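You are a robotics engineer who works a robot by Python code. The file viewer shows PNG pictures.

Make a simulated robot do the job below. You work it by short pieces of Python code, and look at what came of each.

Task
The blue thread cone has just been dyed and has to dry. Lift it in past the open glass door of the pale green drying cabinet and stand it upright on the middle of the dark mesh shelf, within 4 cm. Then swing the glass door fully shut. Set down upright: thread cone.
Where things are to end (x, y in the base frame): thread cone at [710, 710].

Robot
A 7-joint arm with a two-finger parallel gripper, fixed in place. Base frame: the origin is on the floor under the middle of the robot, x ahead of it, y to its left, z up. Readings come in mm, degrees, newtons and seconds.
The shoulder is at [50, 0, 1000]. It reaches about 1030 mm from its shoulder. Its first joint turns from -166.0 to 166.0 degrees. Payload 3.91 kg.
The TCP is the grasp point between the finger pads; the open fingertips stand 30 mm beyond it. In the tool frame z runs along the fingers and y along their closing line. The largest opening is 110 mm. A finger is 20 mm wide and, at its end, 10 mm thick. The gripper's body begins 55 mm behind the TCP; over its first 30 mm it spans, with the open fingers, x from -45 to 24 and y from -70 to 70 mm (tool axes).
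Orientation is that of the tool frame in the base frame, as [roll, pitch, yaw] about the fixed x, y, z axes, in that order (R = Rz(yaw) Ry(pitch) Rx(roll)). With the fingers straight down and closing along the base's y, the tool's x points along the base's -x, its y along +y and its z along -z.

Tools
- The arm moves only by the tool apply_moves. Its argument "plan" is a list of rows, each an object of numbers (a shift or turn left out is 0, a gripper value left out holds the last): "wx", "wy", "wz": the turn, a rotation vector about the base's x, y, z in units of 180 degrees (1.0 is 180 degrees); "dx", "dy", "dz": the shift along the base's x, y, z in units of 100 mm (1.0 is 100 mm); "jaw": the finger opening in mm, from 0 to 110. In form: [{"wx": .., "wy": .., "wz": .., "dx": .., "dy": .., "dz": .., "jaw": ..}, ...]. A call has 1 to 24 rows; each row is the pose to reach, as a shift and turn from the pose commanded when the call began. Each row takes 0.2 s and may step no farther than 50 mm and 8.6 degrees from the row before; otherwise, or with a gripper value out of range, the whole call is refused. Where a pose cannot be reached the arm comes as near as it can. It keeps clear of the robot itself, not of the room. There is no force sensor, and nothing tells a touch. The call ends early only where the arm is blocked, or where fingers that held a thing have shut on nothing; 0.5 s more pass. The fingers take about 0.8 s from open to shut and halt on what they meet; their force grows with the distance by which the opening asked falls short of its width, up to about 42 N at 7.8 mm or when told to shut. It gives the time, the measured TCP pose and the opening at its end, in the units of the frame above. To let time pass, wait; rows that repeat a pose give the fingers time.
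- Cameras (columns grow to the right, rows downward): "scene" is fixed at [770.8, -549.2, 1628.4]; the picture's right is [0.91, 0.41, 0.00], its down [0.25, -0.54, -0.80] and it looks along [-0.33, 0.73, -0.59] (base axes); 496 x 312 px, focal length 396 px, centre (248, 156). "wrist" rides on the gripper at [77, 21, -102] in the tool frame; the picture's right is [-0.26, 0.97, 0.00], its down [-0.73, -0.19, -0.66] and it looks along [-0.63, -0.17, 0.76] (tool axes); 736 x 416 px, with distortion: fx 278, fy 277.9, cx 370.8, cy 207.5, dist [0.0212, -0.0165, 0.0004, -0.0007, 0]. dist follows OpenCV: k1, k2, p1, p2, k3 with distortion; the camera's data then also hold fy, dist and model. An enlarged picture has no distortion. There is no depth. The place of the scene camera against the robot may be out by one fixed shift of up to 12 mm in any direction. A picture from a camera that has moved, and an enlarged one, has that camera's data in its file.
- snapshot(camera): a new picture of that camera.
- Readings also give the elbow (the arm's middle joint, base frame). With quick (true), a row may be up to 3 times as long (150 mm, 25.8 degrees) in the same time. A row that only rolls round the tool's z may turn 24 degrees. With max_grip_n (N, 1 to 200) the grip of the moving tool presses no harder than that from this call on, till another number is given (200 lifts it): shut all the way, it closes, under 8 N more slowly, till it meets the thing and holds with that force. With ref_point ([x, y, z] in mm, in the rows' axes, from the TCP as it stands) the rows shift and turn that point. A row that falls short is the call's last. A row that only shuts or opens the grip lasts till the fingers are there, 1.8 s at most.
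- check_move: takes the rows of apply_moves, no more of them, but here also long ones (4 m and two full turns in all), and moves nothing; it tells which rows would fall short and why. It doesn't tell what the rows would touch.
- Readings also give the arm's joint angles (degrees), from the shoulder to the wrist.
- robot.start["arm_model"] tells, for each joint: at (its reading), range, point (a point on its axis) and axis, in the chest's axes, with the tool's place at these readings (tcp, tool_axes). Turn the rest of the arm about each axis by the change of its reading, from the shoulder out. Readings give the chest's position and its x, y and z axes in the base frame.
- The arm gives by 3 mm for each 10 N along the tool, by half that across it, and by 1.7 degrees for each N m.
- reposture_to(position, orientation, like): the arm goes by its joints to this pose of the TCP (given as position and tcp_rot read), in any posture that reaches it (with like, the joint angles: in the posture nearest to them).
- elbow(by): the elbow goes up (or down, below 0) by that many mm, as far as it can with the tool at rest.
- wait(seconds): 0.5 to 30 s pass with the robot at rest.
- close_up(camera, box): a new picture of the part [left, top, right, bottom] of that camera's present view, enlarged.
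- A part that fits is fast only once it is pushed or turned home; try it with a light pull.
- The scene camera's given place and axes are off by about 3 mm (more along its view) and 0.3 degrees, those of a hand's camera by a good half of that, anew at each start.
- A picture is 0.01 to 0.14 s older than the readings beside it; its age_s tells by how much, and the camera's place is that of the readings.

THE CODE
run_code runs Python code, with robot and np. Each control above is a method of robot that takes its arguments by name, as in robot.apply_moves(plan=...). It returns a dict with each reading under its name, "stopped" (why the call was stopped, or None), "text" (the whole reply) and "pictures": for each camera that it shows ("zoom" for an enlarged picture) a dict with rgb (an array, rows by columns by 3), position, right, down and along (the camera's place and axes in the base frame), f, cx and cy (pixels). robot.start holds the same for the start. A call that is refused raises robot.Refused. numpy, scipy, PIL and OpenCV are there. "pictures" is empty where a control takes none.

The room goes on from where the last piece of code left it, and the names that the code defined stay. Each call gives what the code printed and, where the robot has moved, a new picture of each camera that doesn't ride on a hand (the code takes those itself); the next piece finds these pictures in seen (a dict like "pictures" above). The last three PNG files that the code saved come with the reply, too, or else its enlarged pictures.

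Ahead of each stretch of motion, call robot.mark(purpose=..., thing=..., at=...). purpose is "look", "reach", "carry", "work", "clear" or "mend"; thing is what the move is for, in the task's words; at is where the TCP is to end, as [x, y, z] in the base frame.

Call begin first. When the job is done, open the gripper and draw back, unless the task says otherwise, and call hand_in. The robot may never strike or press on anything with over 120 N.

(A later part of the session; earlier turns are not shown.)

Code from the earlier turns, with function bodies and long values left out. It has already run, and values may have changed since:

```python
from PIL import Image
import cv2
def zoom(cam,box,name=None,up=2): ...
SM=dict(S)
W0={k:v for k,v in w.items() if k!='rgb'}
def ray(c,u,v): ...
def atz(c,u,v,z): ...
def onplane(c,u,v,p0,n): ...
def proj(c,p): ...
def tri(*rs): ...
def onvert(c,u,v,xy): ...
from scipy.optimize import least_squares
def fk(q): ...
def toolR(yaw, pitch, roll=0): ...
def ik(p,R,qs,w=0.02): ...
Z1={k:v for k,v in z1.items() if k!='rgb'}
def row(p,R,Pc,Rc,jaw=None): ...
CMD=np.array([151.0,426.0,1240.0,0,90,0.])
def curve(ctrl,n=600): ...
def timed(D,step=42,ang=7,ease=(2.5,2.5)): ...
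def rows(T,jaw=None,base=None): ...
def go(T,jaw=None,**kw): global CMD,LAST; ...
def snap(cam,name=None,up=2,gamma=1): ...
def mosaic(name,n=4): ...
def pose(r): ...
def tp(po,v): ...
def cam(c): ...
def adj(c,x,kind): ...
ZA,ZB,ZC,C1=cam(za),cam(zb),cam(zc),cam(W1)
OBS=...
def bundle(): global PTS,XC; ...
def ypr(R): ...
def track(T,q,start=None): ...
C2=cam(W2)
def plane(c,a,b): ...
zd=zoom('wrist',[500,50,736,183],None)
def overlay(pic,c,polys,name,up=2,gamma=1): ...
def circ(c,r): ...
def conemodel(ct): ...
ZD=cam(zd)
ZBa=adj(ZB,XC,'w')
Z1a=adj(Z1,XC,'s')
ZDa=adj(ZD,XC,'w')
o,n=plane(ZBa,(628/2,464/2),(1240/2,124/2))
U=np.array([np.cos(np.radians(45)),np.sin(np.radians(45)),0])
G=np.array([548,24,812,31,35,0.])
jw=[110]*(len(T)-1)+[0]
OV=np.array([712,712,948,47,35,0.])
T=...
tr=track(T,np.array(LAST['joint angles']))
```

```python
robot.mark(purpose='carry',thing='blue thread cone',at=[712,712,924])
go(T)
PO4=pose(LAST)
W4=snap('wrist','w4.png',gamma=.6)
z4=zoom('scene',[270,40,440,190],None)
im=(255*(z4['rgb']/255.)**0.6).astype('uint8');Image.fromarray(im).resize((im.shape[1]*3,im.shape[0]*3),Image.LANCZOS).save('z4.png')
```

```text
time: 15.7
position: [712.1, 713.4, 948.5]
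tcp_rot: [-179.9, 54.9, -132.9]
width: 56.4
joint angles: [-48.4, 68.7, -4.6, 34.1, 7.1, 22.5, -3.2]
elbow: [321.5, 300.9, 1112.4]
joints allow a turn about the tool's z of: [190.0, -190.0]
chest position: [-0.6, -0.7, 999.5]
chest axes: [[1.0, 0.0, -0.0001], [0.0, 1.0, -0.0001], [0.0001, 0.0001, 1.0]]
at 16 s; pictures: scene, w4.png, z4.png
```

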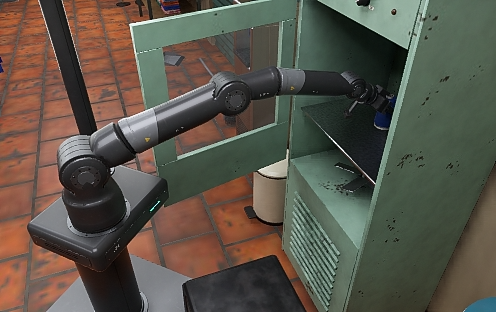

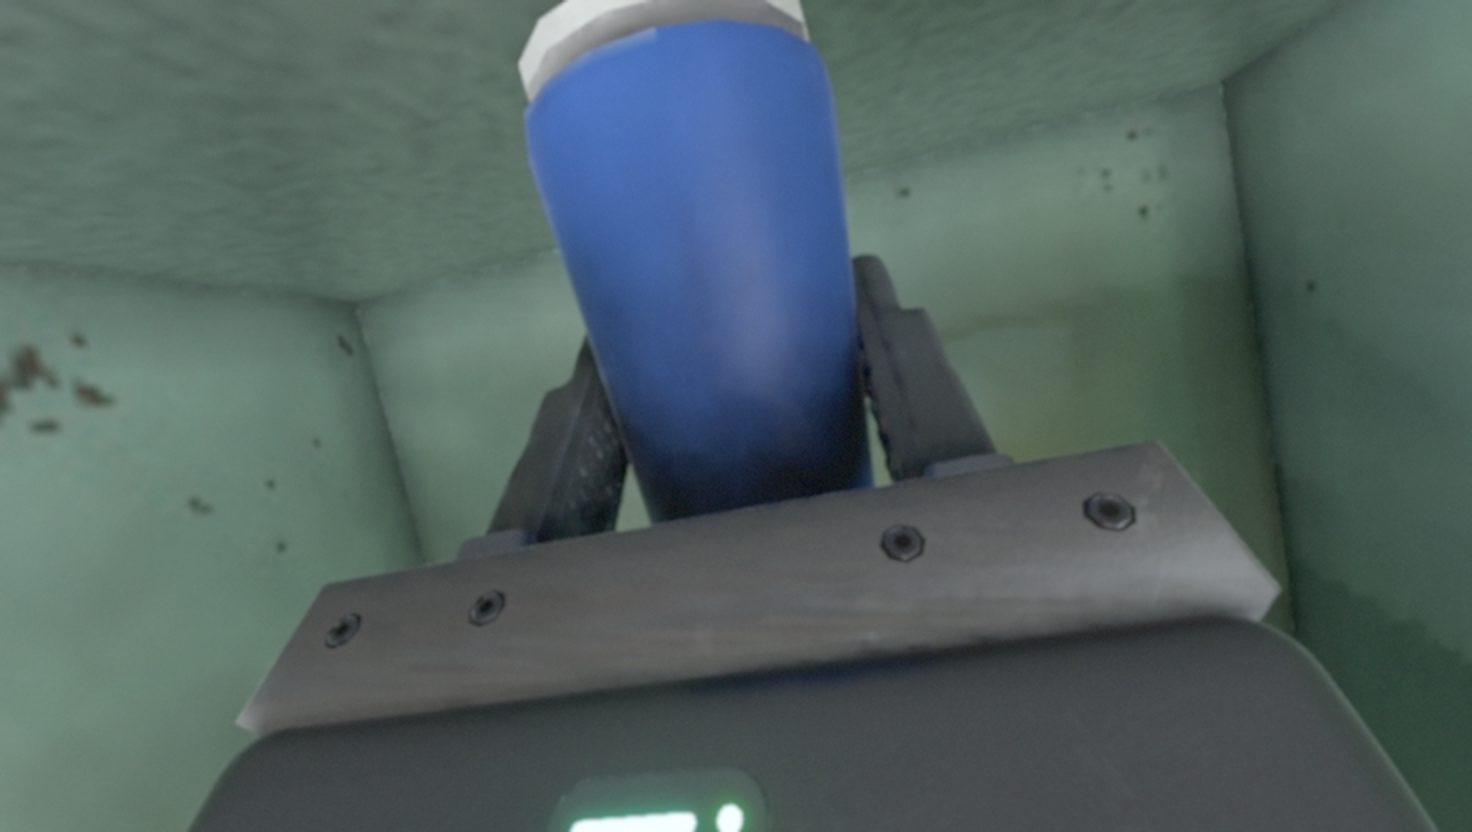

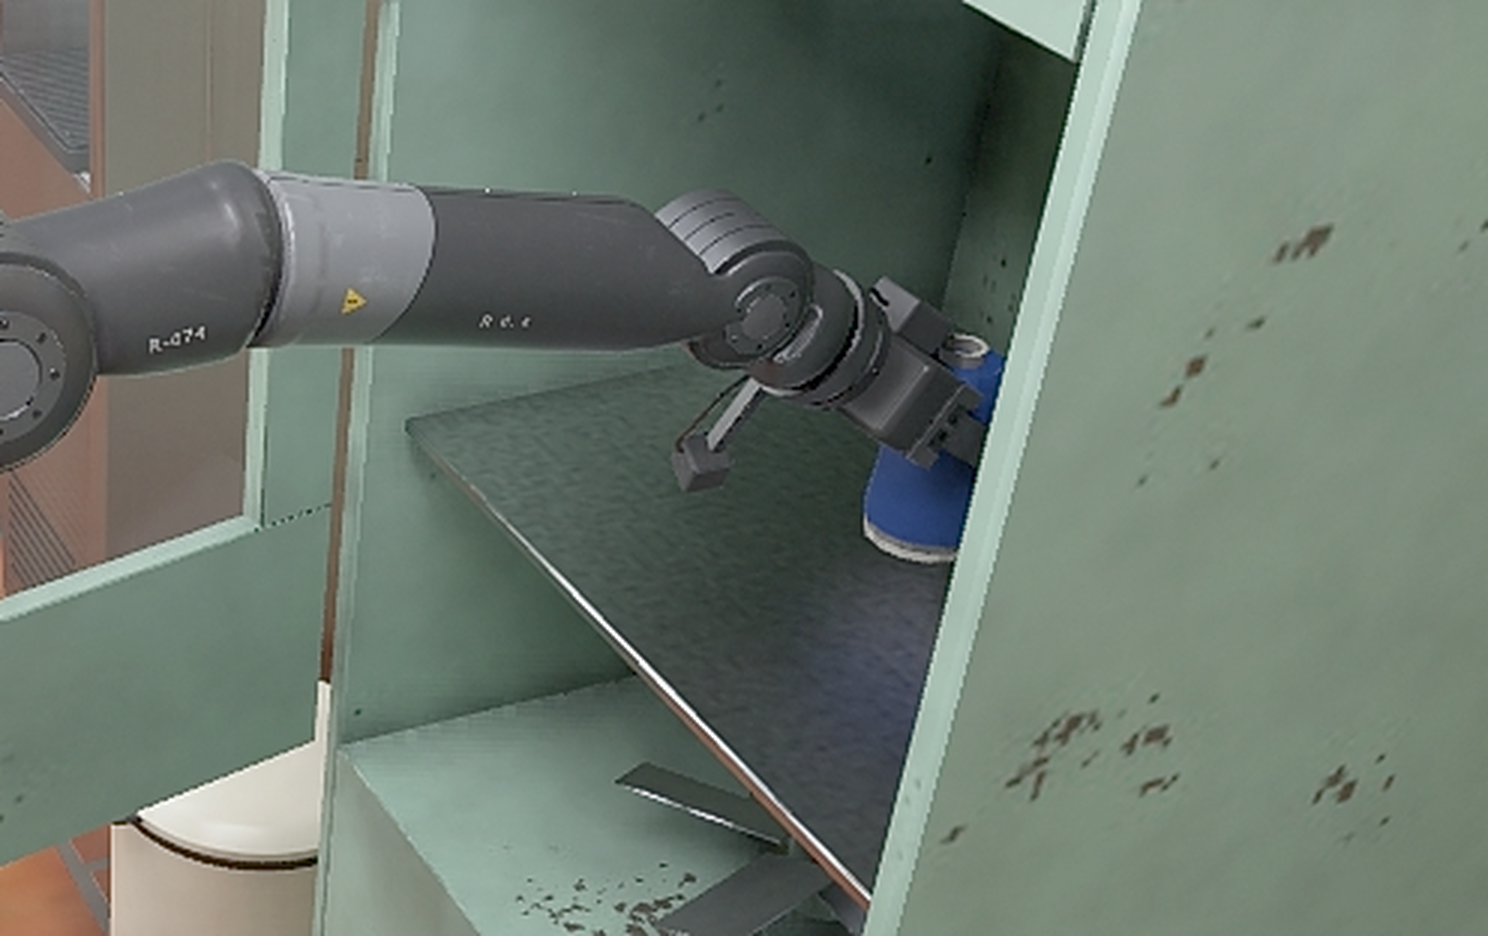

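```python
C4=cam(W4)
OBS['shelfBL'].append(('w',C4,1222/2,82/2))
OBS['shelfBR']=[('w',C4,356/2,303/2),('w',ZB,556/2,795/2)]
OBS['sp1'].append(('w',C4,1143/2,212/2));OBS['sp2'].append(('w',C4,903/2,192/2));OBS['sp3'].append(('w',C4,1131/2,135/2))
OBS['sp4']=[('w',C4,1311/2,286/2),('s',cam(z4),928/3,160/3)]
bundle()
ZBa=adj(ZB,XC,'w');C4a=adj(C4,XC,'w');Z1a=adj(Z1,XC,'s')
zs=(PTS['shelfBR'][2]+PTS['shelfBL'][2])/2
cs=[atz(ZBa,u/2,v/2,zs) for u,v in ((1343,66),(1249,535),(556,795),(348,616))];print(cs,np.mean(cs,0))
print('cone base at stool',onvert(Z1a,382/2,409/2,PTS['conetop'][:2]))
# base rim's left silhouette corner in the wrist view
o,d=ray(C4a,518/2,64/2);p=onvert(C4a,518/2,64/2,PO4[0][:2]);print(p,np.linalg.norm(p[:2]-PO4[0][:2]))
```

```text
[-7.57, 6.83, 2.51, -0.26, 0.04, -0.01, 0.53, 1.04, -0.05, -0.04, 0.07, 0.05] 4.0195807508857175
[-0.9  0.9  0.3 -0.9  0.1 -0.   0.3  0.6 -0.  -0.2  0.3  0.3  0.1 -0.1  0.1 -0.1 -0.2  0.5 -0.2 -0.2  0.1  0.2 -0.1 -0.1 -0.1  0.1  0.   0.1  0.1 -0.6 -0.3 -1.3 -0.   0.2  0.3 -0.2 -0.3 -0.3 -0.2
  0.2  0.1  0.2 -0.4  0.5  0.3  0.4 -0.1  0.1  0.1  0.1  0.1 -0.1 -0.1 -0.1  0.2 -0.2 -0.2 -0.2  0.3 -0.  -0.1  0.6 -0.1 -0.2 -0.1 -0.2 -0.2 -0.1  0.2  0.1  0.2 -0.4 -0.2  0.7  0.  -0.  -0.  -0.
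  0.1  0.1  0.1  0.   0.3  0.2]
conetop [547.2  23.5 859.6]
shelfFL [395.9 766.8 848.6]
shelfBL [ 677.3 1048.3  852.9]
floorR [742.3 378.1 597.6]
b1 [577.1 754.8 642.8]
b1b [569.3 701.5 662.2]
b2a [668.  577.6 661.5]
b2b [622.8 602.8 642.1]
louv [681.4 429.9 483.9]
sp1 [ 710.8 1012.   910.4]
sp2 [797.2 925.4 869.1]
sp3 [ 711.9 1015.1  868.3]
shelfBR [1039.8  677.9  854.9]
sp4 [ 650.8 1020.9  966.5]
[array([394.1, 759.7, 853.9]), array([ 678.6, 1049.5,  853.9]), array([1041.2,  678.8,  853.9]), array([756.5, 396.8, 853.9])] [717.6 721.2 853.9]
cone base at stool [548.5  23.9 740.3]
[724.5 685.  875.4] 30.987965260347732
at 16 s; pictures: none, as the robot has not moved
```

```python
T=np.array([[712,712,z,47,35,0.] for z in (940,931,926,924)])
robot.mark(purpose='carry',thing='blue thread cone',at=[712,712,924])
go(T)
W5=snap('wrist','w5.png',gamma=.6)
z5=zoom('scene',[340,85,423,140],None)
im=(255*(z5['rgb']/255.)**0.6).astype('uint8');Image.fromarray(im).resize((im.shape[1]*2,im.shape[0]*2),Image.LANCZOS).save('z5.png')
```

```text
time: 16.8
position: [711.3, 710.5, 923.4]
tcp_rot: [-179.9, 54.9, -132.9]
width: 56.4
joint angles: [-48.3, 69.7, -4.2, 35.6, 7.1, 19.9, -3.6]
elbow: [323.2, 303.7, 1110.9]
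joints allow a turn about the tool's z of: [200.0, -200.0]
chest position: [-0.6, -0.7, 999.5]
chest axes: [[1.0, 0.0, -0.0001], [0.0, 1.0, -0.0001], [0.0001, 0.0001, 1.0]]
at 17 s; pictures: scene, w5.png, z5.png
```

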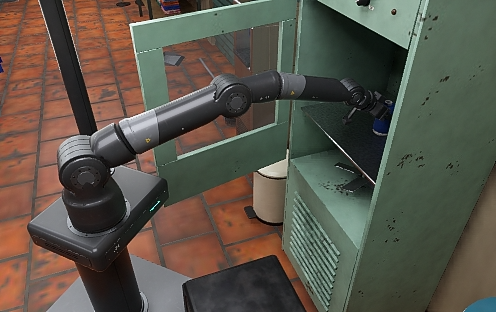

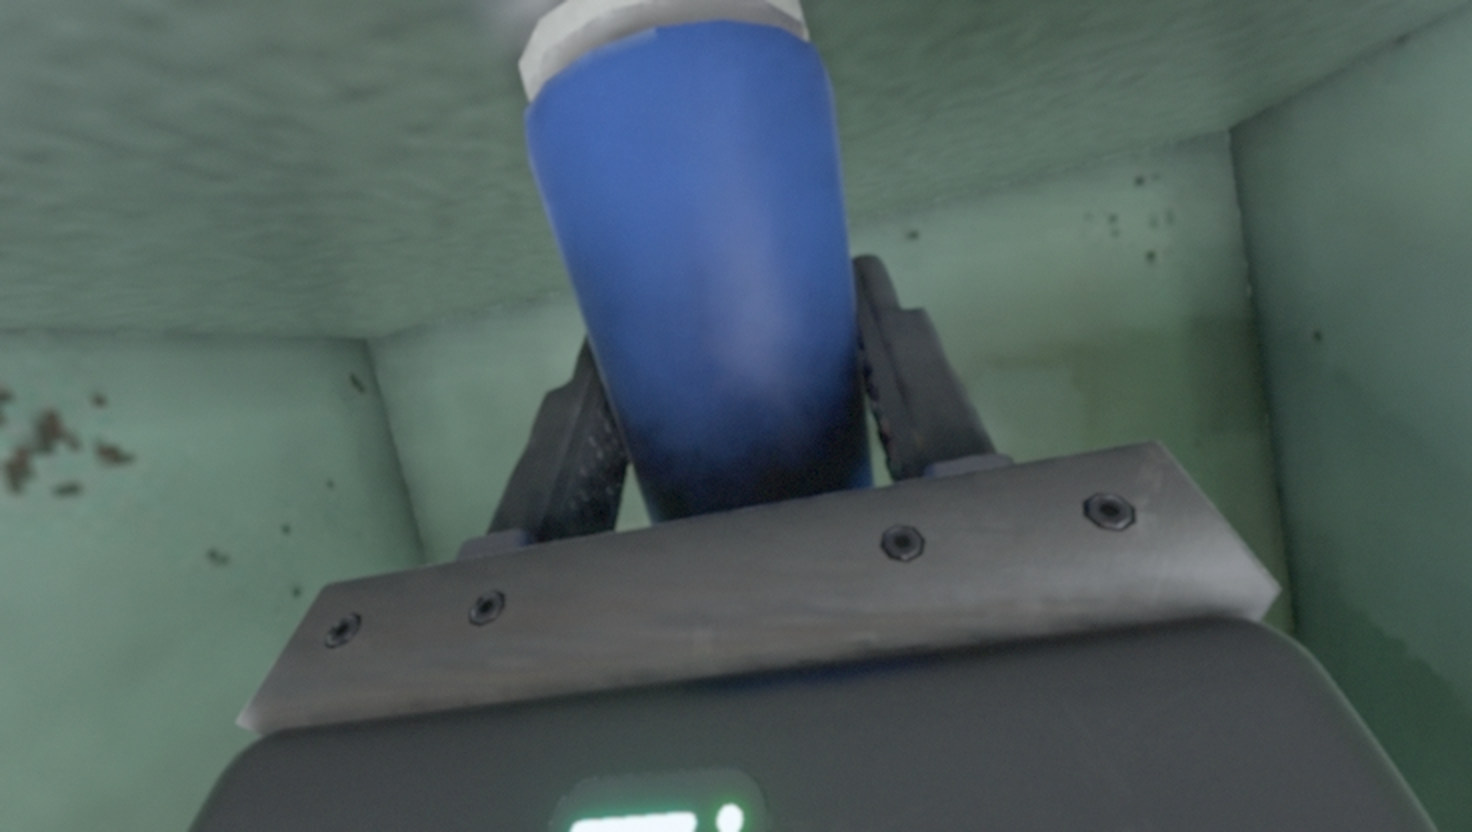

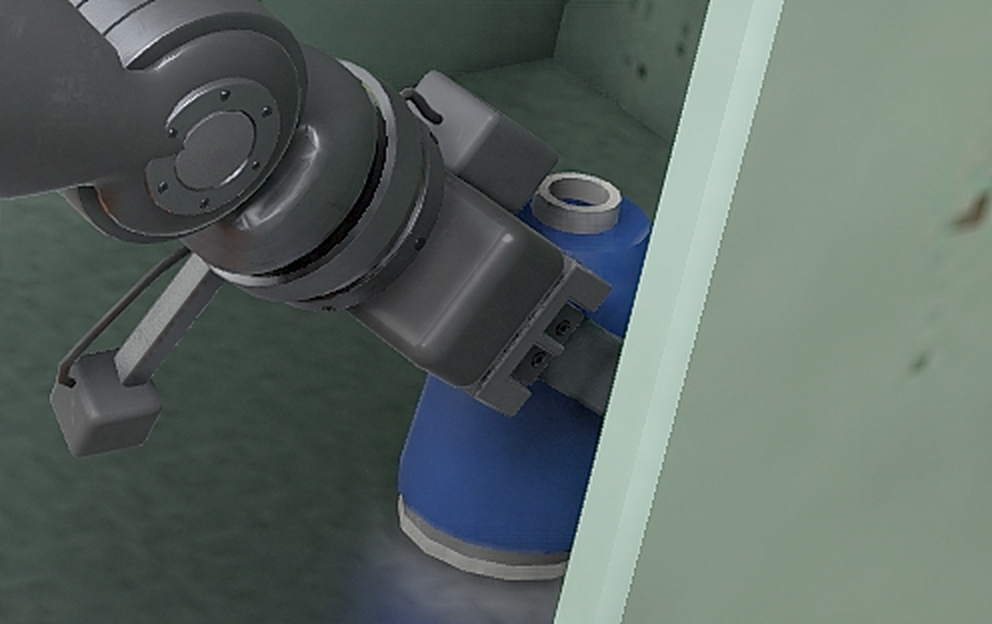

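```python
PO5=pose(LAST);C5a=adj(cam(W5),XC,'w')
def hp(im):
    g=cv2.cvtColor(im,cv2.COLOR_RGB2GRAY).astype(np.float32);return cv2.GaussianBlur(g,(0,0),.8)-cv2.GaussianBlur(g,(0,0),5)
from scipy.ndimage import map_coordinates
g4,g5=hp(W4['rgb']),hp(W5['rgb'])
for nm,px in dict(left=[(u,v) for u in range(10,230,3) for v in range(4,70,2)],right=[(u,v) for u in range(430,600,2) for v in range(3,35,2)]).items():
    rs=[ray(C4a,u,v) for u,v in px];a=np.array([g4[v,u] for u,v in px]);res=[]
    for z in np.arange(840,864,1.):
        q=np.array([proj(C5a,o+d*(z-o[2])/d[2]) for o,d in rs]);b=map_coordinates(g5,[q[:,1],q[:,0]],order=1);res.append((round(np.corrcoef(a,b)[0,1],3),z))
    print(nm,sorted(res)[-3:])
SMa=adj(SM,XC,'s');C0a=adj(W0,XC,'w');C1a=adj(C1,XC,'w')
# door top outer edge: plane from wrist view 0 and rays from scene
o,n=plane(C0a,(5/2,305/2),(780/2,488/2))
for u,v in ((521,96),(1040,0)): print('top outer',onplane(SMa,u,v,o,n))
o,n=plane(C0a,(5/2,391/2),(650/2,522/2))
for u,v in ((529,104),(1078,0)): print('top inner',onplane(SMa,u,v,o,n))
print('win top free',tri(ray(SMa,648,190),ray(C0a,307/2,133/2)))
print('win bot hinge',tri(ray(SMa,1100,489),ray(C0a,1055/2,178/2)))
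a=atz(SMa,1163,638,598);b=PTS['floorR'];print(a,b,np.degrees(np.arctan2(*(b-a)[1::-1])))
```

```text
left [(np.float64(0.872), np.float64(844.0)), (np.float64(0.877), np.float64(846.0)), (np.float64(0.901), np.float64(845.0))]
right [(np.float64(0.847), np.float64(846.0)), (np.float64(0.854), np.float64(844.0)), (np.float64(0.877), np.float64(845.0))]
top outer [  45.5  276.1 1273.8]
top outer [ 274.8  618.6 1276.4]
top inner [  61.2  264.3 1274.2]
top inner [ 301.   632.2 1276. ]
win top free (array([  87.1,  338.1, 1194.8]), [3.8, 3.8])
win bot hinge (array([319.2, 685.9, 806.1]), [0.0, 0.0])
[376.  749.3 598. ] [742.3 378.1 597.6] -45.37024693986841
at 17 s; pictures: none, as the robot has not moved
```

```python
print(onvert(C5a,1229/2,129/2,PTS['shelfBL'][:2]),onvert(C5a,367/2,339/2,PTS['shelfBR'][:2]))
print(onvert(C4a,1222/2,82/2,PTS['shelfBL'][:2]),onvert(C4a,356/2,303/2,PTS['shelfBR'][:2]))
print(C4a['position'],C5a['position'],onvert(C5a,518/2,64/2,PO5[0][:2]))
# relative pose from wall marks
ga,gb=[cv2.cvtColor((255*(w_['rgb']/255.)**.6).astype('uint8'),cv2.COLOR_RGB2GRAY) for w_ in (W4,W5)]
A=np.float32([(1143,212),(903,192),(1131,135),(1311,286),(78,341),(345,345),(270,484),(199,505),(281,547),(45,426),(316,442)])/2
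B=np.float32([(1150,257),(912,235),(1139,181),(1318,336),(98,400),(357,383),(286,529),(217,556),(296,591),(67,489),(330,484)])/2
B2,st_,_=cv2.calcOpticalFlowPyrLK(ga,gb,A,B.copy(),winSize=(13,13),maxLevel=0,flags=cv2.OPTFLOW_USE_INITIAL_FLOW)
an=np.radians(44.6);U=np.array([np.cos(an),np.sin(an),0]);V=np.array([-U[1],U[0],0])
PW=[onplane(C4a,*a,PTS['shelfBL'],U) for a in A[:3]]+[onplane(C4a,*A[3],PTS['shelfBL'],V)]+[onplane(C4a,*a,PTS['shelfBR'],V) for a in A[4:]]
r=least_squares(lambda x:np.r_[np.ravel([proj(adj(C5a,x,'s'),p)-b for p,b in zip(PW,B2)])/.2,x[:3]/2,x[3:]/.1],np.zeros(6));print(r.x.round(2).tolist(),r.fun)
C5b=adj(C5a,r.x,'s');print(C5b['position']-C4a['position'])
for nm,px in dict(left=[(u,v) for u in range(10,230,3) for v in range(4,70,2)],right=[(u,v) for u in range(430,600,2) for v in range(3,35,2)]).items():
    rs=[ray(C4a,u,v) for u,v in px];a=np.array([g4[v,u] for u,v in px]);res=[]
    for z in np.arange(840,864,.5):
        q=np.array([proj(C5b,o+d*(z-o[2])/d[2]) for o,d in rs]);b=map_coordinates(g5,[q[:,1],q[:,0]],order=1);res.append((round(np.corrcoef(a,b)[0,1],3),z))
    print(nm,sorted(res)[-1:])
print('rim',onvert(C5b,518/2,64/2,PO5[0][:2]))
ze=zoom('wrist',[200,0,340,80],None)
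im=(255*(ze['rgb']/255.)**0.6).astype('uint8');Image.fromarray(im).save('ze.png')
```

```text
[ 678.3 1048.1  851.1] [1039.9  676.3  851.6]
[ 677.3 1048.3  852.8] [1039.8  677.9  855. ]
[608.8 634.3 946.1] [609.1 632.9 920.1] [723.4 682.8 850. ]
[1.22, 1.39, 0.3, -0.09, 0.1, -0.13] [ 0.   0.3 -0.8 -0.9  0.5 -1.6 -0.6  1.1  0.6 -1.   1.2 -0.   0.5  0.5 -0.5 -0.1 -0.5  0.5 -0.2 -0.2  0.1  1.7  0.6  0.7  0.2 -0.9  1.  -1.3]
[ -0.1  -0.6 -24.4]
left [(np.float64(0.939), np.float64(853.0))]
right [(np.float64(0.896), np.float64(852.5))]
rim [723.  683.7 852. ]
at 17 s; pictures: ze.png
```

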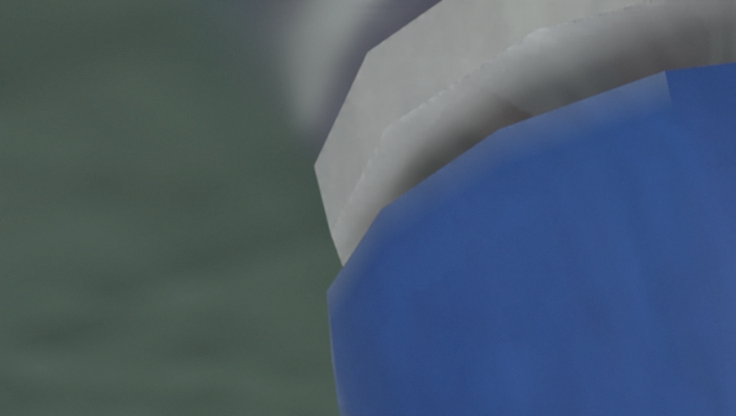

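```python
th0=236.4
def dvec(th): a=np.radians(th);return np.array([np.cos(a),np.sin(a),0]),np.array([-np.sin(a),np.cos(a),0])
e0,n0=dvec(th0)
pin=np.array([62,264,0.]);pout=np.array([45,276.5,0])
he=onplane(SMa,1183,72,pin,n0);print('door hinge end inner',he,he@U,he@V,(pin-he)@e0,onplane(SMa,1146,635,pin,n0))
print('handle',onplane(C0a,375/2,8/2,pout,n0))
for nm,uv in dict(knob=(1462,8),lamp=(1578,48),panelL=(1245,0),panelR=(1633,197),wallLout=(1200,0),wallLin=(1213,0),wallRin=(1688,0),wallRout=(1716,0)).items():
    p=onplane(SMa,*uv,793.8*U,U);print(nm,(p@V).round(1),p[2].round(1))
```

```text
door hinge end inner [ 363.   717.1 1204.6] 761.9895303779258 255.68131644460692 543.9710380068628 [365.6 721.  618.3]
handle [  60.1  299.2 1065.5]
knob -61.4 1335.0
lamp -176.5 1342.6
panelL 219.7 1268.2
panelR -248.4 1280.2
wallLout 296.4 1248.7
wallLin 273.4 1254.5
wallRin -252.2 1388.6
wallRout -271.5 1393.5
at 17 s; pictures: none, as the robot has not moved
```

```python
H=np.array([339,738.6,0]);THC=314.6
def boxpts(x,y,z,n=3): return np.array([[a,b,c] for a in np.linspace(*x,n) for b in np.linspace(*y,n) for c in np.linspace(*z,n)])
def fingers(j): return np.vstack([boxpts((-10,10),(s_*j/2,s_*(j/2+10)),(5,30)) for s_ in(1,-1)]+[boxpts((-10,10),(s_*j/2,s_*(j/2+16)),(-55,5)) for s_ in(1,-1)])
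BODY=np.vstack([boxpts((-45,24),(-25,25),(-115,-55)),boxpts((-26,26),(-70,70),(-110,-55),4),boxpts((64,108),(2,44),(-135,-90))])
def pushpose(th,gap,yaw,pitch,r=430,ztip=1232):
    e,n=dvec(th);R=toolR(yaw,pitch);F=fingers(0)@R.T
    p=H+r*e+[0,0,ztip]-30*R[:,2]
    p=p+n*(10-gap-((F+p-H)@n).max());return np.r_[p,yaw,pitch,0]
def sdbox(P,lo,hi):
    d=np.maximum(lo-P,P-hi);return np.linalg.norm(np.maximum(d,0),axis=1)+np.minimum(d.max(1),0)
def ddoor(P,th):
    e,n=dvec(th);return sdbox(np.c_[(P-H)@e,(P-H)@n,P[:,2]],np.array([0,10,610]),np.array([556,31,1278]))
def dcab(P):
    Q=np.c_[P@U,P@V,P[:,2]]
    return np.min([sdbox(Q,np.array(a),np.array(b)) for a,b in (([794,270,0],[1240,292,1600]),([794,-272,0],[1240,-252,1600]),([794,-272,1270],[1240,292,1600]),([762,-200,1310],[794,200,1400]),([820,-252,840],[1220,270,853]))],0)
def clear(T,tr,ths,jw):
    out=[]
    for t,q,th,j in zip(T,tr,ths,jw):
        R=toolR(*t[3:6]);F=fingers(j)@R.T+t[:3];Bd=BODY@R.T+t[:3];pts=fk(q[:7])[2]
        up=np.linspace(pts[1],pts[3],12);fo=np.vstack([np.linspace(pts[3],pts[4],5),np.linspace(pts[4],pts[5],10),np.linspace(pts[5],pts[6],3)])
        out.append([ddoor(F,th).min(),ddoor(Bd,th).min(),ddoor(up,th).min()-70,ddoor(fo,th).min()-55,dcab(np.vstack([F,Bd])).min(),dcab(fo).min()-55])
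    return np.array(out)
def ori(th):
    a=(th-th0)/(THC-th0);return -12+a*(44.6+12),70+a*(38-70)
PP=pushpose(th0,22,*ori(th0));print(PP)
S0=np.array([712,712,922,47,35,0.])
TR=timed(curve([S0,[660,656,945,47,35,0],[560,552,990,46,36,0],[400,430,1170,36,48,0],[300,420,1345,16,60,0],[130,440,1375,-4,68,0],np.r_[PP[:3]+[-14,9,85],PP[3:]],PP]),step=46,ang=7.5)
qn=np.array(LAST['joint angles'])
tr=track(TR,qn,S0);jw=np.clip(95-np.maximum(0,np.arange(len(TR))-5)*12,0,95)
print(len(TR));print(np.c_[TR[:,:5],tr[:,:8],clear(TR,tr,[th0]*len(TR),jw)])
ths=np.linspace(th0-3,THC-2,300)
TP=timed(np.array([np.r_[pushpose(t,0,*ori(max(t,th0))),t] for t in ths]),step=36,ease=(4,4))
tr2=track(TP,tr[-1,:7],PP);print(len(TP));print(np.c_[TP[:,:5],tr2[:,:8],clear(TP,tr2,np.maximum(TP[:,6],th0),[0]*len(TP))])
```

```text
[  70.7  396.1 1260.2  -12.    70.     0. ]
24
[[ 706.   705.6  924.6   47.    35.   -48.4   67.2   -3.9   40.6    7.1   17.3   -3.9    0.   260.3  221.7   98.1  140.6   34.8   94.1]
 [ 688.1  686.4  932.7   47.    35.   -48.4   60.8   -2.9   52.3    7.1   12.    -4.9    0.   243.9  210.4   97.9  137.8   42.9  102.2]
 [ 658.1  654.9  946.7   46.8   35.2  -48.4   52.5   -2.2   66.5    7.     6.2   -5.4    0.   220.6  195.2   97.2  133.5   63.6  116.6]
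 [ 628.1  624.2  962.3   46.4   35.6  -48.8   45.5   -2.3   77.6    7.1    2.7   -5.3    0.   203.5  186.    96.   126.7   83.7  138.1]
 [ 598.1  594.7  980.2   45.8   36.3  -50.2   39.    -3.7   86.5    7.5    0.9   -4.7    0.   192.8  176.5   92.1  117.9  101.4  149.3]
 [ 568.4  566.8 1000.9   44.9   37.3  -53.1   32.9   -6.6   93.9    8.3    0.8   -3.9    0.   183.   166.    83.3  110.6  121.8  153.7]
 [ 539.2  540.9 1024.8   43.8   38.7  -58.1   27.1  -11.8   99.6    8.9    2.6   -2.4    0.   178.4  154.6   73.   104.1  150.2  155.5]
 [ 510.7  517.1 1051.4   42.4   40.3  -66.3   21.8  -20.1  104.     8.4    6.     0.5    0.   172.9  142.4   70.4   97.2  164.8  160. ]
 [ 482.8  495.3 1080.3   40.7   42.1  -77.5   17.1  -31.1  106.9    4.5   10.9    6.6    0.   166.7  129.2   78.7   91.4  163.3  165. ]
 [ 455.4  475.9 1111.4   38.7   44.1  -89.6   12.5  -41.9  108.4   -3.7   17.2   16.2    0.   159.6  115.2   99.5   90.2  166.3  170.7]
 [ 428.7  458.9 1144.4   36.3   46.3  -99.5    7.3  -48.4  108.4  -14.7   25.3   28.     0.   151.5   98.4  129.2   92.7  166.   181.7]
 [ 402.7  445.1 1179.3   33.5   48.7 -104.6    1.9  -48.6  106.8  -23.9   35.5   38.     0.   142.1   77.6  156.7   87.8  171.2  196.9]
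 [ 377.1  434.8 1215.8   30.    51.2 -106.9   -2.   -45.9  103.6  -28.1   46.6   44.4    0.   130.8   54.5  175.3   83.1  182.8  215.1]
 [ 351.   428.2 1252.7   26.    53.8 -108.5   -3.8  -43.1   98.9  -29.2   57.5   48.9    0.   117.2   34.6  182.6   83.5  198.7  232. ]
 [ 322.6  425.  1288.4   21.4   56.5 -109.9   -3.9  -40.7   93.2  -28.7   68.1   53.1    0.   106.2   28.7  182.    95.1  211.1  247.3]
 [ 289.6  425.  1319.9   16.2   59.2 -111.2   -2.7  -38.7   87.   -27.5   78.1   57.9    0.    91.3   64.   176.   112.8  229.2  265.2]
 [ 250.4  427.1 1343.2   10.7   61.8 -112.9   -1.   -36.6   81.6  -26.    87.    64.     0.    72.9   94.2  166.9  130.5  247.3  287.4]
 [ 207.1  429.4 1357.2    5.2   64.2 -114.9    0.7  -34.6   77.4  -24.5   94.5   71.5    0.    55.   117.4  158.4  145.8  270.   312. ]
 [ 161.8  429.6 1362.8   -0.2   66.3 -117.3    1.8  -32.5   75.   -23.   100.4   80.2    0.    53.3  124.7  152.9  155.8  298.4  339.5]
 [ 116.6  424.1 1359.8   -5.3   68.1 -120.2    1.9  -30.1   75.   -21.6  104.5   90.1    0.    52.4  126.1  153.1  162.2  331.9  371.3]
 [  79.4  411.8 1338.4   -9.7   69.4 -123.1   -0.   -27.5   79.8  -20.6  104.9  100.8    0.    42.6  116.7  161.8  151.8  364.2  400.1]
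 [  67.7  401.  1296.3  -11.7   69.9 -124.3   -2.6  -26.    88.4  -20.3  100.5  107.5    0.    27.2   80.   173.4  116.9  377.9  409.9]
 [  69.3  397.1 1269.2  -12.    70.  -124.4   -3.8  -25.8   93.4  -20.5   97.   109.5    0.    23.7   53.8  178.2   92.6  378.4  409.9]
 [  70.7  396.1 1260.2  -12.    70.  -124.4   -4.1  -25.8   94.9  -20.5   95.8  109.9    0.    22.    44.7  179.3   84.4  377.9  409.4]]
21
[[  73.9  394.5 1260.2  -12.    70.  -124.2   -4.4  -26.    95.2  -20.7   95.7  109.6    0.    18.4   43.8  180.5   82.2  376.1  407.7]
 [  84.5  387.  1260.2  -12.    70.  -123.9   -5.7  -26.3   96.4  -21.4   95.5  109.     0.     5.4   38.6  185.8   74.7  372.   403.8]
 [ 102.5  374.7 1260.   -10.4   69.1 -123.5   -8.   -26.7   98.5  -23.6   95.   106.9    0.    -0.    37.4  179.3   72.4  367.2  399.8]
 [ 128.5  359.  1259.7   -7.4   67.4 -123.   -11.2  -27.3  101.4  -27.1   94.   103.2    0.    -0.    37.6  168.5   73.2  361.6  395.4]
 [ 159.5  343.3 1259.3   -4.1   65.5 -122.3  -14.5  -28.4  104.1  -31.    92.5   98.7    0.    -0.    38.2  167.    74.3  354.3  389.4]
 [ 191.7  330.2 1258.9   -0.7   63.6 -121.6  -17.5  -29.9  106.4  -34.9   90.6   93.8    0.    -0.    39.1  172.7   75.4  344.8  380.9]
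 [ 224.8  319.7 1258.4    2.7   61.7 -120.9  -20.   -31.9  108.1  -38.7   88.2   88.7    0.    -0.    40.4  189.6   76.6  333.1  370.1]
 [ 258.7  312.  1257.9    6.1   59.8 -120.4  -22.1  -34.5  109.3  -42.3   85.3   83.4    0.    -0.    41.9  215.8   77.9  319.2  356.9]
 [ 293.1  307.  1257.4    9.5   57.9 -120.1  -23.7  -37.7  109.9  -45.6   81.8   78.1    0.    -0.    43.2  247.6   79.1  303.3  341.4]
 [ 327.8  304.9 1256.9   12.8   56.  -120.3  -24.7  -41.5  109.9  -48.4   77.7   72.7    0.    -0.    44.3  281.7   80.4  285.5  323.7]
 [ 362.6  305.6 1256.3   16.2   54.  -121.1  -25.3  -46.   109.3  -50.8   73.2   67.4    0.    -0.    45.6  316.3   81.7  265.9  304. ]
 [ 397.2  309.1 1255.7   19.6   52.1 -122.8  -25.5  -51.2  108.1  -52.5   68.4   62.2    0.    -0.    47.1  349.7   83.   244.6  282.2]
 [ 431.3  315.4 1255.1   23.    50.2 -125.6  -25.5  -57.4  106.4  -53.8   63.5   57.1    0.    -0.    48.8  382.3   84.3  216.9  258.6]
 [ 464.9  324.5 1254.4   26.3   48.3 -130.   -25.7  -64.3  104.1  -54.8   58.9   52.3    0.    -0.    50.7  411.9   85.6  188.   233.3]
 [ 497.6  336.3 1253.7   29.7   46.4 -135.9  -26.7  -71.7  101.3  -56.1   55.1   47.9    0.    -0.    52.8  436.7   86.9  158.8  206.5]
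 [ 529.2  350.7 1253.    33.1   44.5 -142.5  -28.9  -78.4   97.9  -58.1   52.3   44.1    0.    -0.    55.   455.    88.2  130.1  178.2]
 [ 559.6  367.6 1252.3   36.4   42.6 -148.9  -32.1  -83.7   94.1  -60.4   50.3   40.4    0.    -0.    57.3  469.5   89.4  103.4  148.8]
 [ 584.9  384.4 1251.7   39.4   41.  -154.   -35.4  -87.3   90.2  -62.4   49.    37.     0.    -0.    59.3  481.    90.4   83.1  122.1]
 [ 602.3  397.5 1251.2   41.5   39.8 -157.5  -37.8  -89.2   87.2  -63.6   48.2   34.4    0.    -0.    60.5  488.9   91.1   63.8  102.7]
 [ 612.4  405.7 1250.9   42.7   39.1 -159.5  -39.3  -90.2   85.3  -64.3   47.8   32.7    0.    -0.    61.   493.6   91.5   52.7   90.9]
 [ 615.7  408.6 1250.8   43.2   38.8 -160.1  -39.8  -90.5   84.7  -64.5   47.7   32.1    0.    -0.    61.2  495.1   91.6   49.2   86.9]]
at 17 s; pictures: none, as the robot has not moved
```

```python
def trial(ctrl,r=430,show=False):
    PP=pushpose(th0,22,*ori(th0),r=r)
    TR=timed(curve([S0]+ctrl+[np.r_[PP[:3]+[60,40,118],-2,68,0],np.r_[PP[:3]+[-14,9,85],PP[3:]],PP]),step=47,ang=8)
    tr=track(TR,qn,S0);jw=np.clip(95-np.maximum(0,np.arange(len(TR))-5)*12,0,95)
    c=clear(TR,tr,[th0]*len(TR),jw)
    TP=timed(np.array([np.r_[pushpose(t,0,*ori(max(t,th0)),r=r),t] for t in ths]),step=36,ease=(4,4))
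    tr2=track(TP,tr[-1,:7],PP)
    print(len(TR),'clear',c.min(0),'q',tr[-1,:7],tr2[-1,:7],'travel',np.abs(np.diff(np.vstack([tr,tr2])[:,:7],axis=0)).sum(0))
    if show: print(np.c_[TR[:,:5],tr[:,:8],c]);print(np.c_[TP[:,:5],tr2[:,:8],clear(TP,tr2,np.maximum(TP[:,6],th0),[0]*len(TP))])
    return TR,TP,jw
for dy in (0,15,30):
  for yw in (44,50):
    print(dy,yw,end=' ')
    trial([[658,657,945,47,35,0],[560-dy/2,560+dy/2,1000,48,36,0],[440-dy,450+dy,1190,yw,46,0],[330-dy,440+dy,1370,yw-18,58,0]])
```

```text
0 44 24 clear [22.  44.7 90.4 84.4 34.8 94.1] q [-95.8  -3.7   0.7  94.9 -18.9  95.1 108. ] [-65.1  16.9 -40.3  84.7  36.3  35.5 -33.1] travel [ 84.7 123.9 109.7 153.9 128.1 190.4 257.2]
0 50 24 clear [22.  44.7 97.7 84.4 34.8 94.1] q [-81.1  -3.8  14.5  94.9 -18.1  94.8 107. ] [-55.   15.  -26.8  84.7  28.4  33.6 -27.9] travel [ 61.5 121.1  90.1 153.5 110.7 190.5 251.3]
15 44 24 clear [22.  44.7 82.1 84.4 34.8 94.1] q [-103.2   -3.7   -6.2   94.9  -19.3   95.2  108.4] [-69.8  18.3 -47.2  84.7  40.8  36.8 -35.8] travel [102.7 126.3 123.8 154.4 138.  190.5 260.2]
15 50 24 clear [22.  44.7 91.3 84.4 34.8 94.1] q [-88.5  -3.7   7.6  94.9 -18.6  94.9 107.5] [-60.1  15.8 -33.6  84.7  32.2  34.4 -30.4] travel [ 70.4 121.8  94.4 154.  118.6 190.3 253.5]
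30 44 24 clear [22.  30.6 74.  79.4 34.8 94.1] q [-110.6   -3.8  -13.1   94.9  -19.7   95.4  108.9] [-162.9  -28.7 -105.7   84.7  -44.7   38.1   22.2] travel [125.7 116.8 140.7 154.7  84.4 185.1 202.5]
30 50 24 clear [22.  39.3 82.9 84.4 34.8 94.1] q [-95.8  -3.7   0.8  94.9 -18.9  95.1 108. ] [-65.   16.9 -40.3  84.7  36.3  35.5 -33.1] travel [ 83.9 123.2 102.5 154.4 127.4 190.2 256.2]
at 17 s; pictures: none, as the robot has not moved
```

```python
PP=pushpose(th0,22,*ori(th0))
DR=curve([S0,[658,657,945,47,35,0],[560,560,1000,48,36,0],[440,450,1190,50,46,0],[330,440,1370,32,58,0],np.r_[PP[:3]+[60,40,118],-2,68,0],np.r_[PP[:3]+[-14,9,85],PP[3:]],PP],1000)
k=np.argmax(DR[:,:3]@U<775)
TA=timed(DR[:k+1],step=46,ease=(2.5,1.5));print(TA)
robot.mark(purpose='clear',thing='blue thread cone',at=[float(v) for v in TA[-1,:3].round()])
go(np.vstack([S0,S0,TA]),[0,95]+[95]*len(TA))
PO6=pose(LAST)
W6=snap('wrist','w6.png',gamma=.6)
z6=zoom('scene',[340,85,423,140],None)
im=(255*(z6['rgb']/255.)**0.6).astype('uint8');Image.fromarray(im).resize((im.shape[1]*2,im.shape[0]*2),Image.LANCZOS).save('z6.png')
```

```text
[[ 706.3  706.2  924.5   47.    35.     0. ]
 [ 689.2  688.8  932.2   47.    35.     0. ]
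 [ 660.8  660.3  946.4   47.1   35.2    0. ]
 [ 632.9  632.6  962.7   47.3   35.5    0. ]
 [ 605.7  605.8  981.6   47.6   36.1    0. ]
 [ 579.5  580.3 1003.4   47.9   36.8    0. ]
 [ 554.6  556.4 1028.4   48.2   37.9    0. ]
 [ 546.6  548.9 1037.4   48.3   38.3    0. ]]
time: 19.9
position: [546.1, 546.2, 1037.5]
tcp_rot: [179.8, 51.8, -131.7]
width: 95.5
joint angles: [-46.9, 26.7, 0.8, 97.6, 6.0, 3.9, -6.6]
elbow: [204.5, 162.2, 1356.3]
joints allow a turn about the tool's z of: [240.0, -240.0]
chest position: [-0.7, -0.7, 999.5]
chest axes: [[1.0, 0.0, 0.0], [0.0, 1.0, -0.0001], [0.0, 0.0001, 1.0]]
at 20 s; pictures: scene, w6.png, z6.png
```

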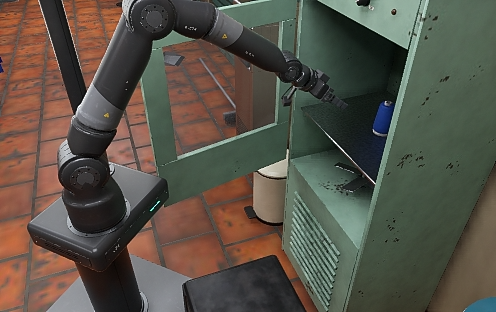

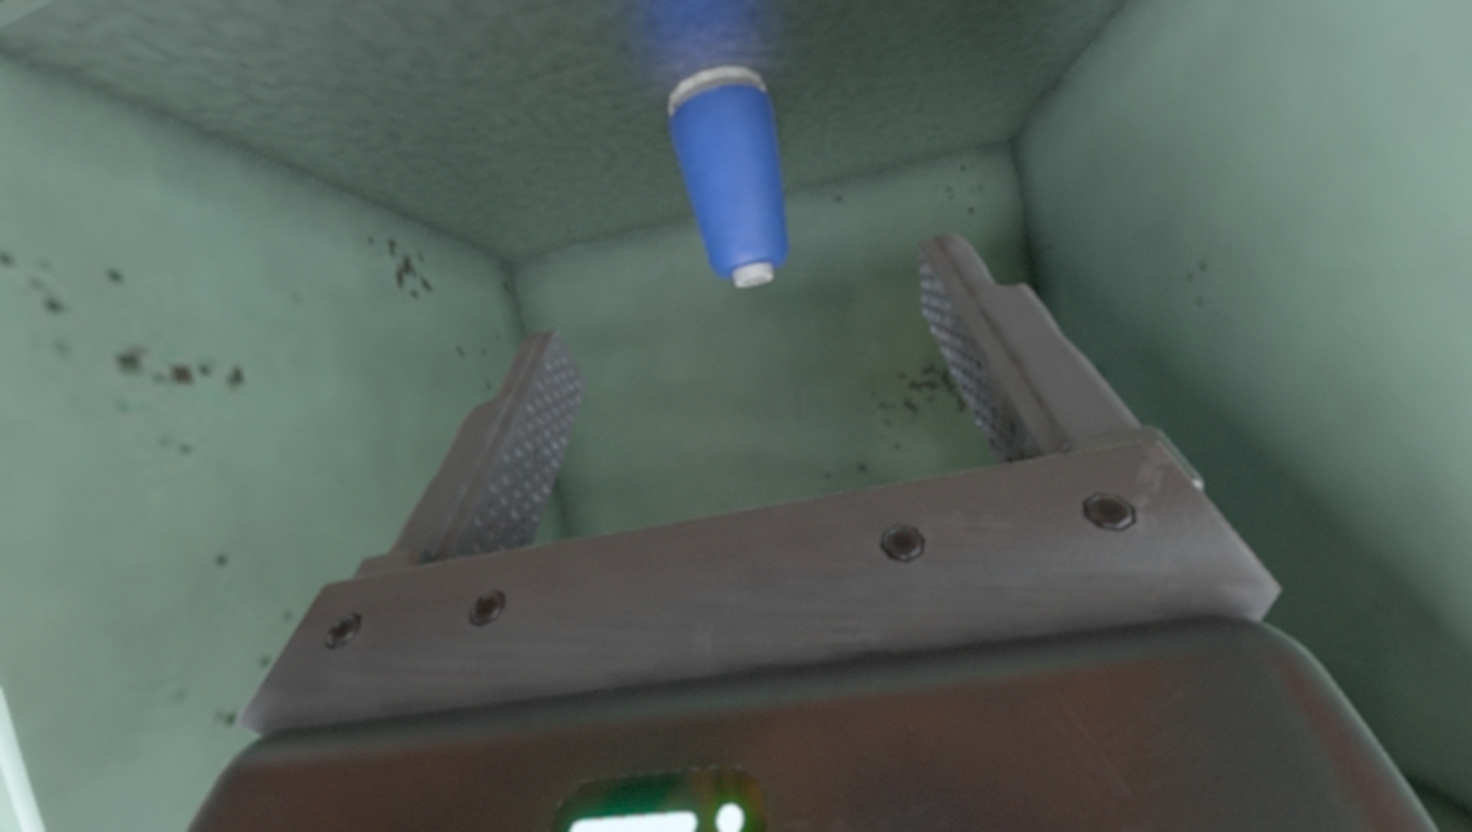

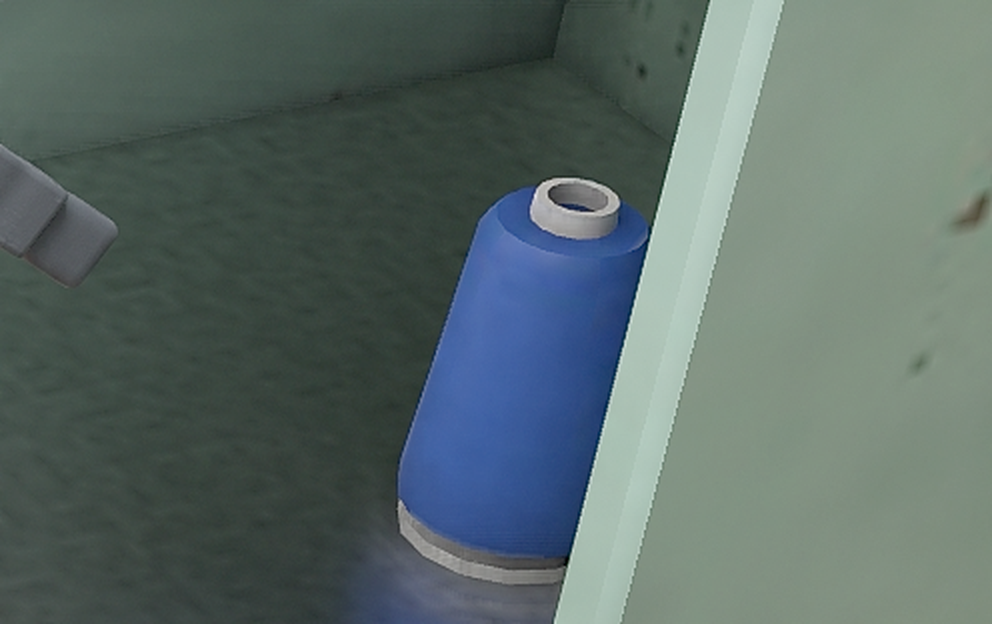

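```python
print('cone top',tri(ray(adj(cam(z6),XC,'s'),578/2,197/2),ray(adj(cam(W6),XC,'w'),754/2,281/2)))
TB=timed(DR[k:],step=44,ang=7.5,ease=(1.5,3));jwB=np.clip(95-np.arange(1,len(TB)+1)*14,0,95)
tr=track(TB,np.array(LAST['joint angles']));print(np.c_[TB[:,:5],tr[:,:8],clear(TB,tr,[th0]*len(TB),jwB)])
tr2=track(TP,tr[-1,:7],PP);print(tr2[::3])
print(robot.check_move(plan=rows(TB,jwB))['text'])
print(robot.check_move(plan=rows(np.vstack([TB[1::2],TB[-1],TP[::2,:6]])))['text'])
```

```text
cone top (array([711.7, 711.3, 970.9]), [0.0, 0.0])
[[ 538.5  541.3 1047.    48.4   38.7  -47.9   25.1   -0.2   98.5    5.9    5.1   -6.3    0.   181.5  160.8  100.4  134.4  147.   138.9]
 [ 514.9  519.9 1077.3   48.6   40.2  -49.4   19.6   -1.6  101.6    5.5    9.1   -5.5    0.   180.9  153.5  106.3  136.4  141.4  141. ]
 [ 492.1  500.7 1109.7   48.5   41.9  -51.9   14.4   -4.   103.3    3.9   14.2   -3.4    0.   179.5  145.2  116.6  135.1  135.5  139.5]
 [ 469.8  483.9 1143.7   48.1   43.8  -54.9    9.7   -6.2  103.7    0.6   20.4    0.7    0.   177.   135.5  130.1  134.9  134.8  143.9]
 [ 447.5  469.8 1178.9   47.    45.8  -57.2    5.7   -7.1  102.8   -3.5   27.5    5.8    0.   172.6  123.6  144.2  135.2  132.9  155.3]
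 [ 425.   458.9 1215.1   45.3   48.   -59.     2.5   -6.8  100.5   -7.6   35.5   11.5    0.   165.7  108.8  156.7  126.8  142.3  172.6]
 [ 401.3  451.1 1251.3   42.7   50.3  -60.5    0.2   -5.7   97.   -11.1   44.2   17.5    0.   154.6   97.   165.7  122.2  152.3  190.7]
 [ 375.3  445.9 1286.4   39.1   52.7  -62.1   -1.    -3.9   92.6  -14.3   53.6   24.     0.   140.8   78.8  170.4  124.3  160.2  208. ]
 [ 345.4  442.7 1318.4   34.4   55.4  -63.9   -1.3   -1.7   87.5  -17.3   63.4   31.4    0.   125.    69.4  171.   131.8  178.9  227.3]
 [ 310.   440.8 1344.4   28.5   58.   -66.1   -1.     0.9   82.6  -20.2   73.4   40.1    0.   108.8   85.7  168.4  141.3  205.6  251.2]
 [ 269.5  439.2 1361.2   21.6   60.6  -68.8   -0.3    3.8   78.7  -22.6   82.7   50.1    0.    88.9  108.7  164.   149.6  236.3  277.2]
 [ 227.1  437.1 1369.7   14.5   63.   -71.6    0.5    6.6   75.9  -24.1   90.8   60.6    0.    71.6  126.3  159.3  157.   262.   302.9]
 [ 183.7  433.8 1371.6    7.3   65.1  -74.5    1.2    9.2   74.4  -24.5   97.5   71.6    0.    62.3  132.6  155.4  161.5  287.8  328.7]
 [ 140.3  428.1 1367.9    0.4   67.   -77.4    1.5   11.6   74.2  -23.9  102.6   83.     0.    58.3  130.4  153.8  164.3  316.9  356.9]
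 [  99.3  418.5 1356.    -6.    68.6  -79.8    0.9   13.8   76.4  -22.1  105.4   94.2    0.    53.2  126.   156.9  162.5  348.1  386.4]
 [  72.3  406.8 1324.6  -10.4   69.7  -81.    -1.1   15.1   82.9  -19.7  103.4  102.8    0.    34.3  105.7  167.4  140.9  372.1  406.2]
 [  67.7  399.8 1289.1  -11.8   70.   -81.1   -2.8   15.1   89.8  -18.5   98.9  106.     0.    26.5   73.3  176.6  110.5  378.5  410.2]
 [  69.6  396.9 1267.4  -12.    70.   -80.9   -3.6   14.9   93.7  -18.2   95.8  106.8    0.    23.3   52.   180.2   90.9  378.3  409.9]
 [  70.7  396.1 1260.2  -12.    70.   -80.8   -3.8   14.8   94.9  -18.1   94.8  107.     0.    22.    44.7  181.2   84.4  377.9  409.4]]
[[ -80.6   -4.1   14.5   95.2  -18.1   94.6  106.5    0.    41.6    9.9 1421.9]
 [ -78.1   -9.9    9.9  101.4  -20.8   90.5   95.5    0.    36.3  -31.6 1420.7]
 [ -75.2  -15.9    0.7  108.1  -27.2   80.1   76.1    0.    29.8  -74.1 1415.1]
 [ -73.   -16.2  -10.4  109.9  -31.2   65.7   57.6    0.    33.5  -78.6 1414.4]
 [ -72.5  -10.5  -22.9  106.4  -27.    49.2   37.2    0.    52.3  -43.7 1419.9]
 [ -70.3    1.2  -33.6   97.9   -3.6   35.8    5.9    0.    84.6   31.5 1419.5]
 [ -57.5   12.8  -28.5   87.2   24.1   33.3  -23.4    0.   134.1   96.6 1402.2]]
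every row is in reach
would fall short: row 8 (row 8: the arm would meet the robot's body; short by 63.0 mm and 9.0 degrees; another posture of the arm reaches the last pose)
at 20 s; pictures: scene
```

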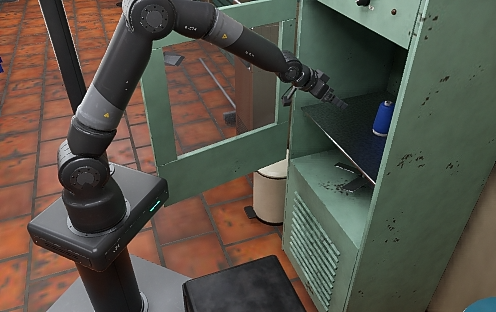

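```python
S3=dict(SMa);S3.update(f=1187.1,cx=744,cy=468)
b=atz(S3,318,508,820);print('mast foot',b,onvert(S3,165,50,b[:2]),onvert(S3,275,400,b[:2]))
def plan_door(r,y0,p0):
    def ori(th):
        a=max(0,(th-th0)/(THC-th0));return y0+a*(44.6-y0),p0+a*(38-p0)
    PP=pushpose(th0,22,*ori(th0),r=r)
    D=curve([CMD,[505,512,1090,48.5,41,0],[435,460,1210,48,47,0],[330,450,1370,34,58,0],np.r_[PP[:3]+[60,25,118],y0+8,p0-2,0],np.r_[PP[:3]+[-12,8,85],PP[3:]],PP],1000)
    TB=timed(D,step=44,ang=7.5,ease=(1.5,3));jwB=np.clip(95-np.arange(1,len(TB)+1)*14,0,95)
    TP=timed(np.array([np.r_[pushpose(t,0,*ori(t),r=r),t] for t in ths]),step=36,ease=(4,4))
    return TB,jwB,TP,ori
for r_,y0,p0 in ((430,-12,70),(430,10,74),(400,10,74),(380,15,74),(460,10,74)):
    TB,jwB,TP,_=plan_door(r_,y0,p0)
    tr=track(TB,np.array(LAST['joint angles']));tr2=track(TP,tr[-1,:7],TB[-1])
    print(r_,y0,p0,TB[-1],clear(TB,tr,[th0]*len(TB),jwB).min(0),tr[-1],tr2[-1])
    print('  ',robot.check_move(plan=rows(TB,jwB))['text'],'|',robot.check_move(plan=rows(np.vstack([TB[1::2],TB[-1],TP[::2,:6]])))['text'])
```

```text
mast foot [-67.4 169.2 820. ] [ -80.8  153.3 1311.6] [-75.4 159.9 963. ]
430 -12 70 [  70.7  396.1 1260.2  -12.    70.     0. ] [ 22.   44.7  99.7  84.4 124.3 133.9] [ -83.2   -3.8   12.6   94.9  -18.3   94.8  107.1    0.    42.7   11.9 1421.9] [ -56.4   15.2  -28.7   84.7   29.5   33.8  -28.6    0.   145.3  109.2 1396.4]
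   every row is in reach | would fall short: row 8 (row 8: the arm would meet the robot's body; short by 61.0 mm and 10.0 degrees; another posture of the arm reaches the last pose)
430 10 74 [  71.4  393.3 1260.8   10.    74.     0. ] [ 22.   35.   99.7  77.  124.6 133.8] [ -80.5   -7.7   12.7   98.   -14.2   87.6   83.5    0.    38.4  -16.2 1421.7] [ -58.4   15.6  -31.6   84.6   31.9   34.6  -30.8    0.   143.9  113.1 1395.7]
   every row is in reach | every row is in reach
400 10 74 [  88.   418.3 1260.8   10.    74.     0. ] [ 22.   35.   99.7  77.  124.4 133.8] [ -81.3   -4.3   10.3   94.8  -15.1   87.2   82.1    0.    44.1    8.2 1422. ] [ -56.8   14.3  -25.1   85.3   23.9   32.5  -22.9    0.   140.   106.8 1398.3]
   every row is in reach | every row is in reach
380 15 74 [  99.2  434.3 1260.8   15.    74.     0. ] [ 22.   32.4  99.7  75.5 124.3 133.9] [ -81.2   -2.8    9.    93.2  -15.1   85.5   75.9    0.    46.7   19.2 1421.7] [ -56.6   13.8  -22.    85.6   19.4   31.7  -18.1    0.   137.4  105.2 1399.3]
   every row is in reach | every row is in reach
460 10 74 [  54.8  368.3 1260.8   10.    74.     0. ] [ 22.   35.   99.7  77.  124.3 133.9] [ -79.6  -11.    15.1  100.9  -13.1   88.3   84.7    0.    32.1  -40.3 1419.8] [ -60.5   17.6  -39.2   83.5   40.4   37.7  -38.5    0.   148.9  123.8 1391.2]
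   every row is in reach | every row is in reach
at 20 s; pictures: scene
```

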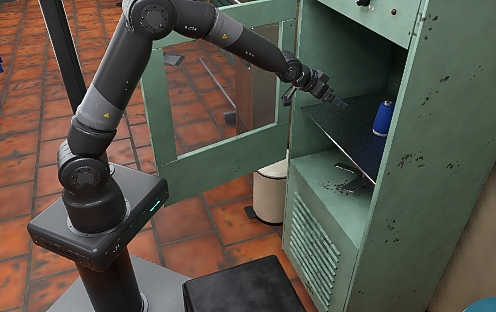

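```python
RP=400
TB,jwB,TP,ori=plan_door(RP,10,74)
robot.mark(purpose='reach',thing='glass door',at=[float(v) for v in TB[-1,:3].round()])
go(TB,jwB)
PO7=pose(LAST)
W7=snap('wrist','w7.png')
C7a=adj(cam(W7),XC,'w')
def doorlines(th):
    e,n=dvec(th)
    return [np.linspace(H+n*o+e*10+[0,0,1276],H+n*o+e*556+[0,0,1276],60) for o in (10,31)]+[np.linspace(H+n*o+e*556+[0,0,615],H+n*o+e*556+[0,0,1276],60) for o in (10,31)]
M7=mosaic('m7.png',3)
print(robot.check_move(plan=rows(TP))['text'])
```

```text
time: 27.1
position: [87.7, 416.1, 1261.1]
tcp_rot: [179.8, 16.0, -169.9]
width: 0.0
joint angles: [9.0, 14.1, 115.6, 94.9, -28.7, 92.9, 96.5]
elbow: [141.4, 20.5, 1413.5]
joints allow a turn about the tool's z of: [80.0, -290.0]
chest position: [-0.7, -0.7, 999.5]
chest axes: [[1.0, 0.0001, 0.0], [-0.0001, 1.0, -0.0001], [0.0, 0.0001, 1.0]]
every row is in reach
at 27 s; pictures: scene, w7.png, m7.png
```

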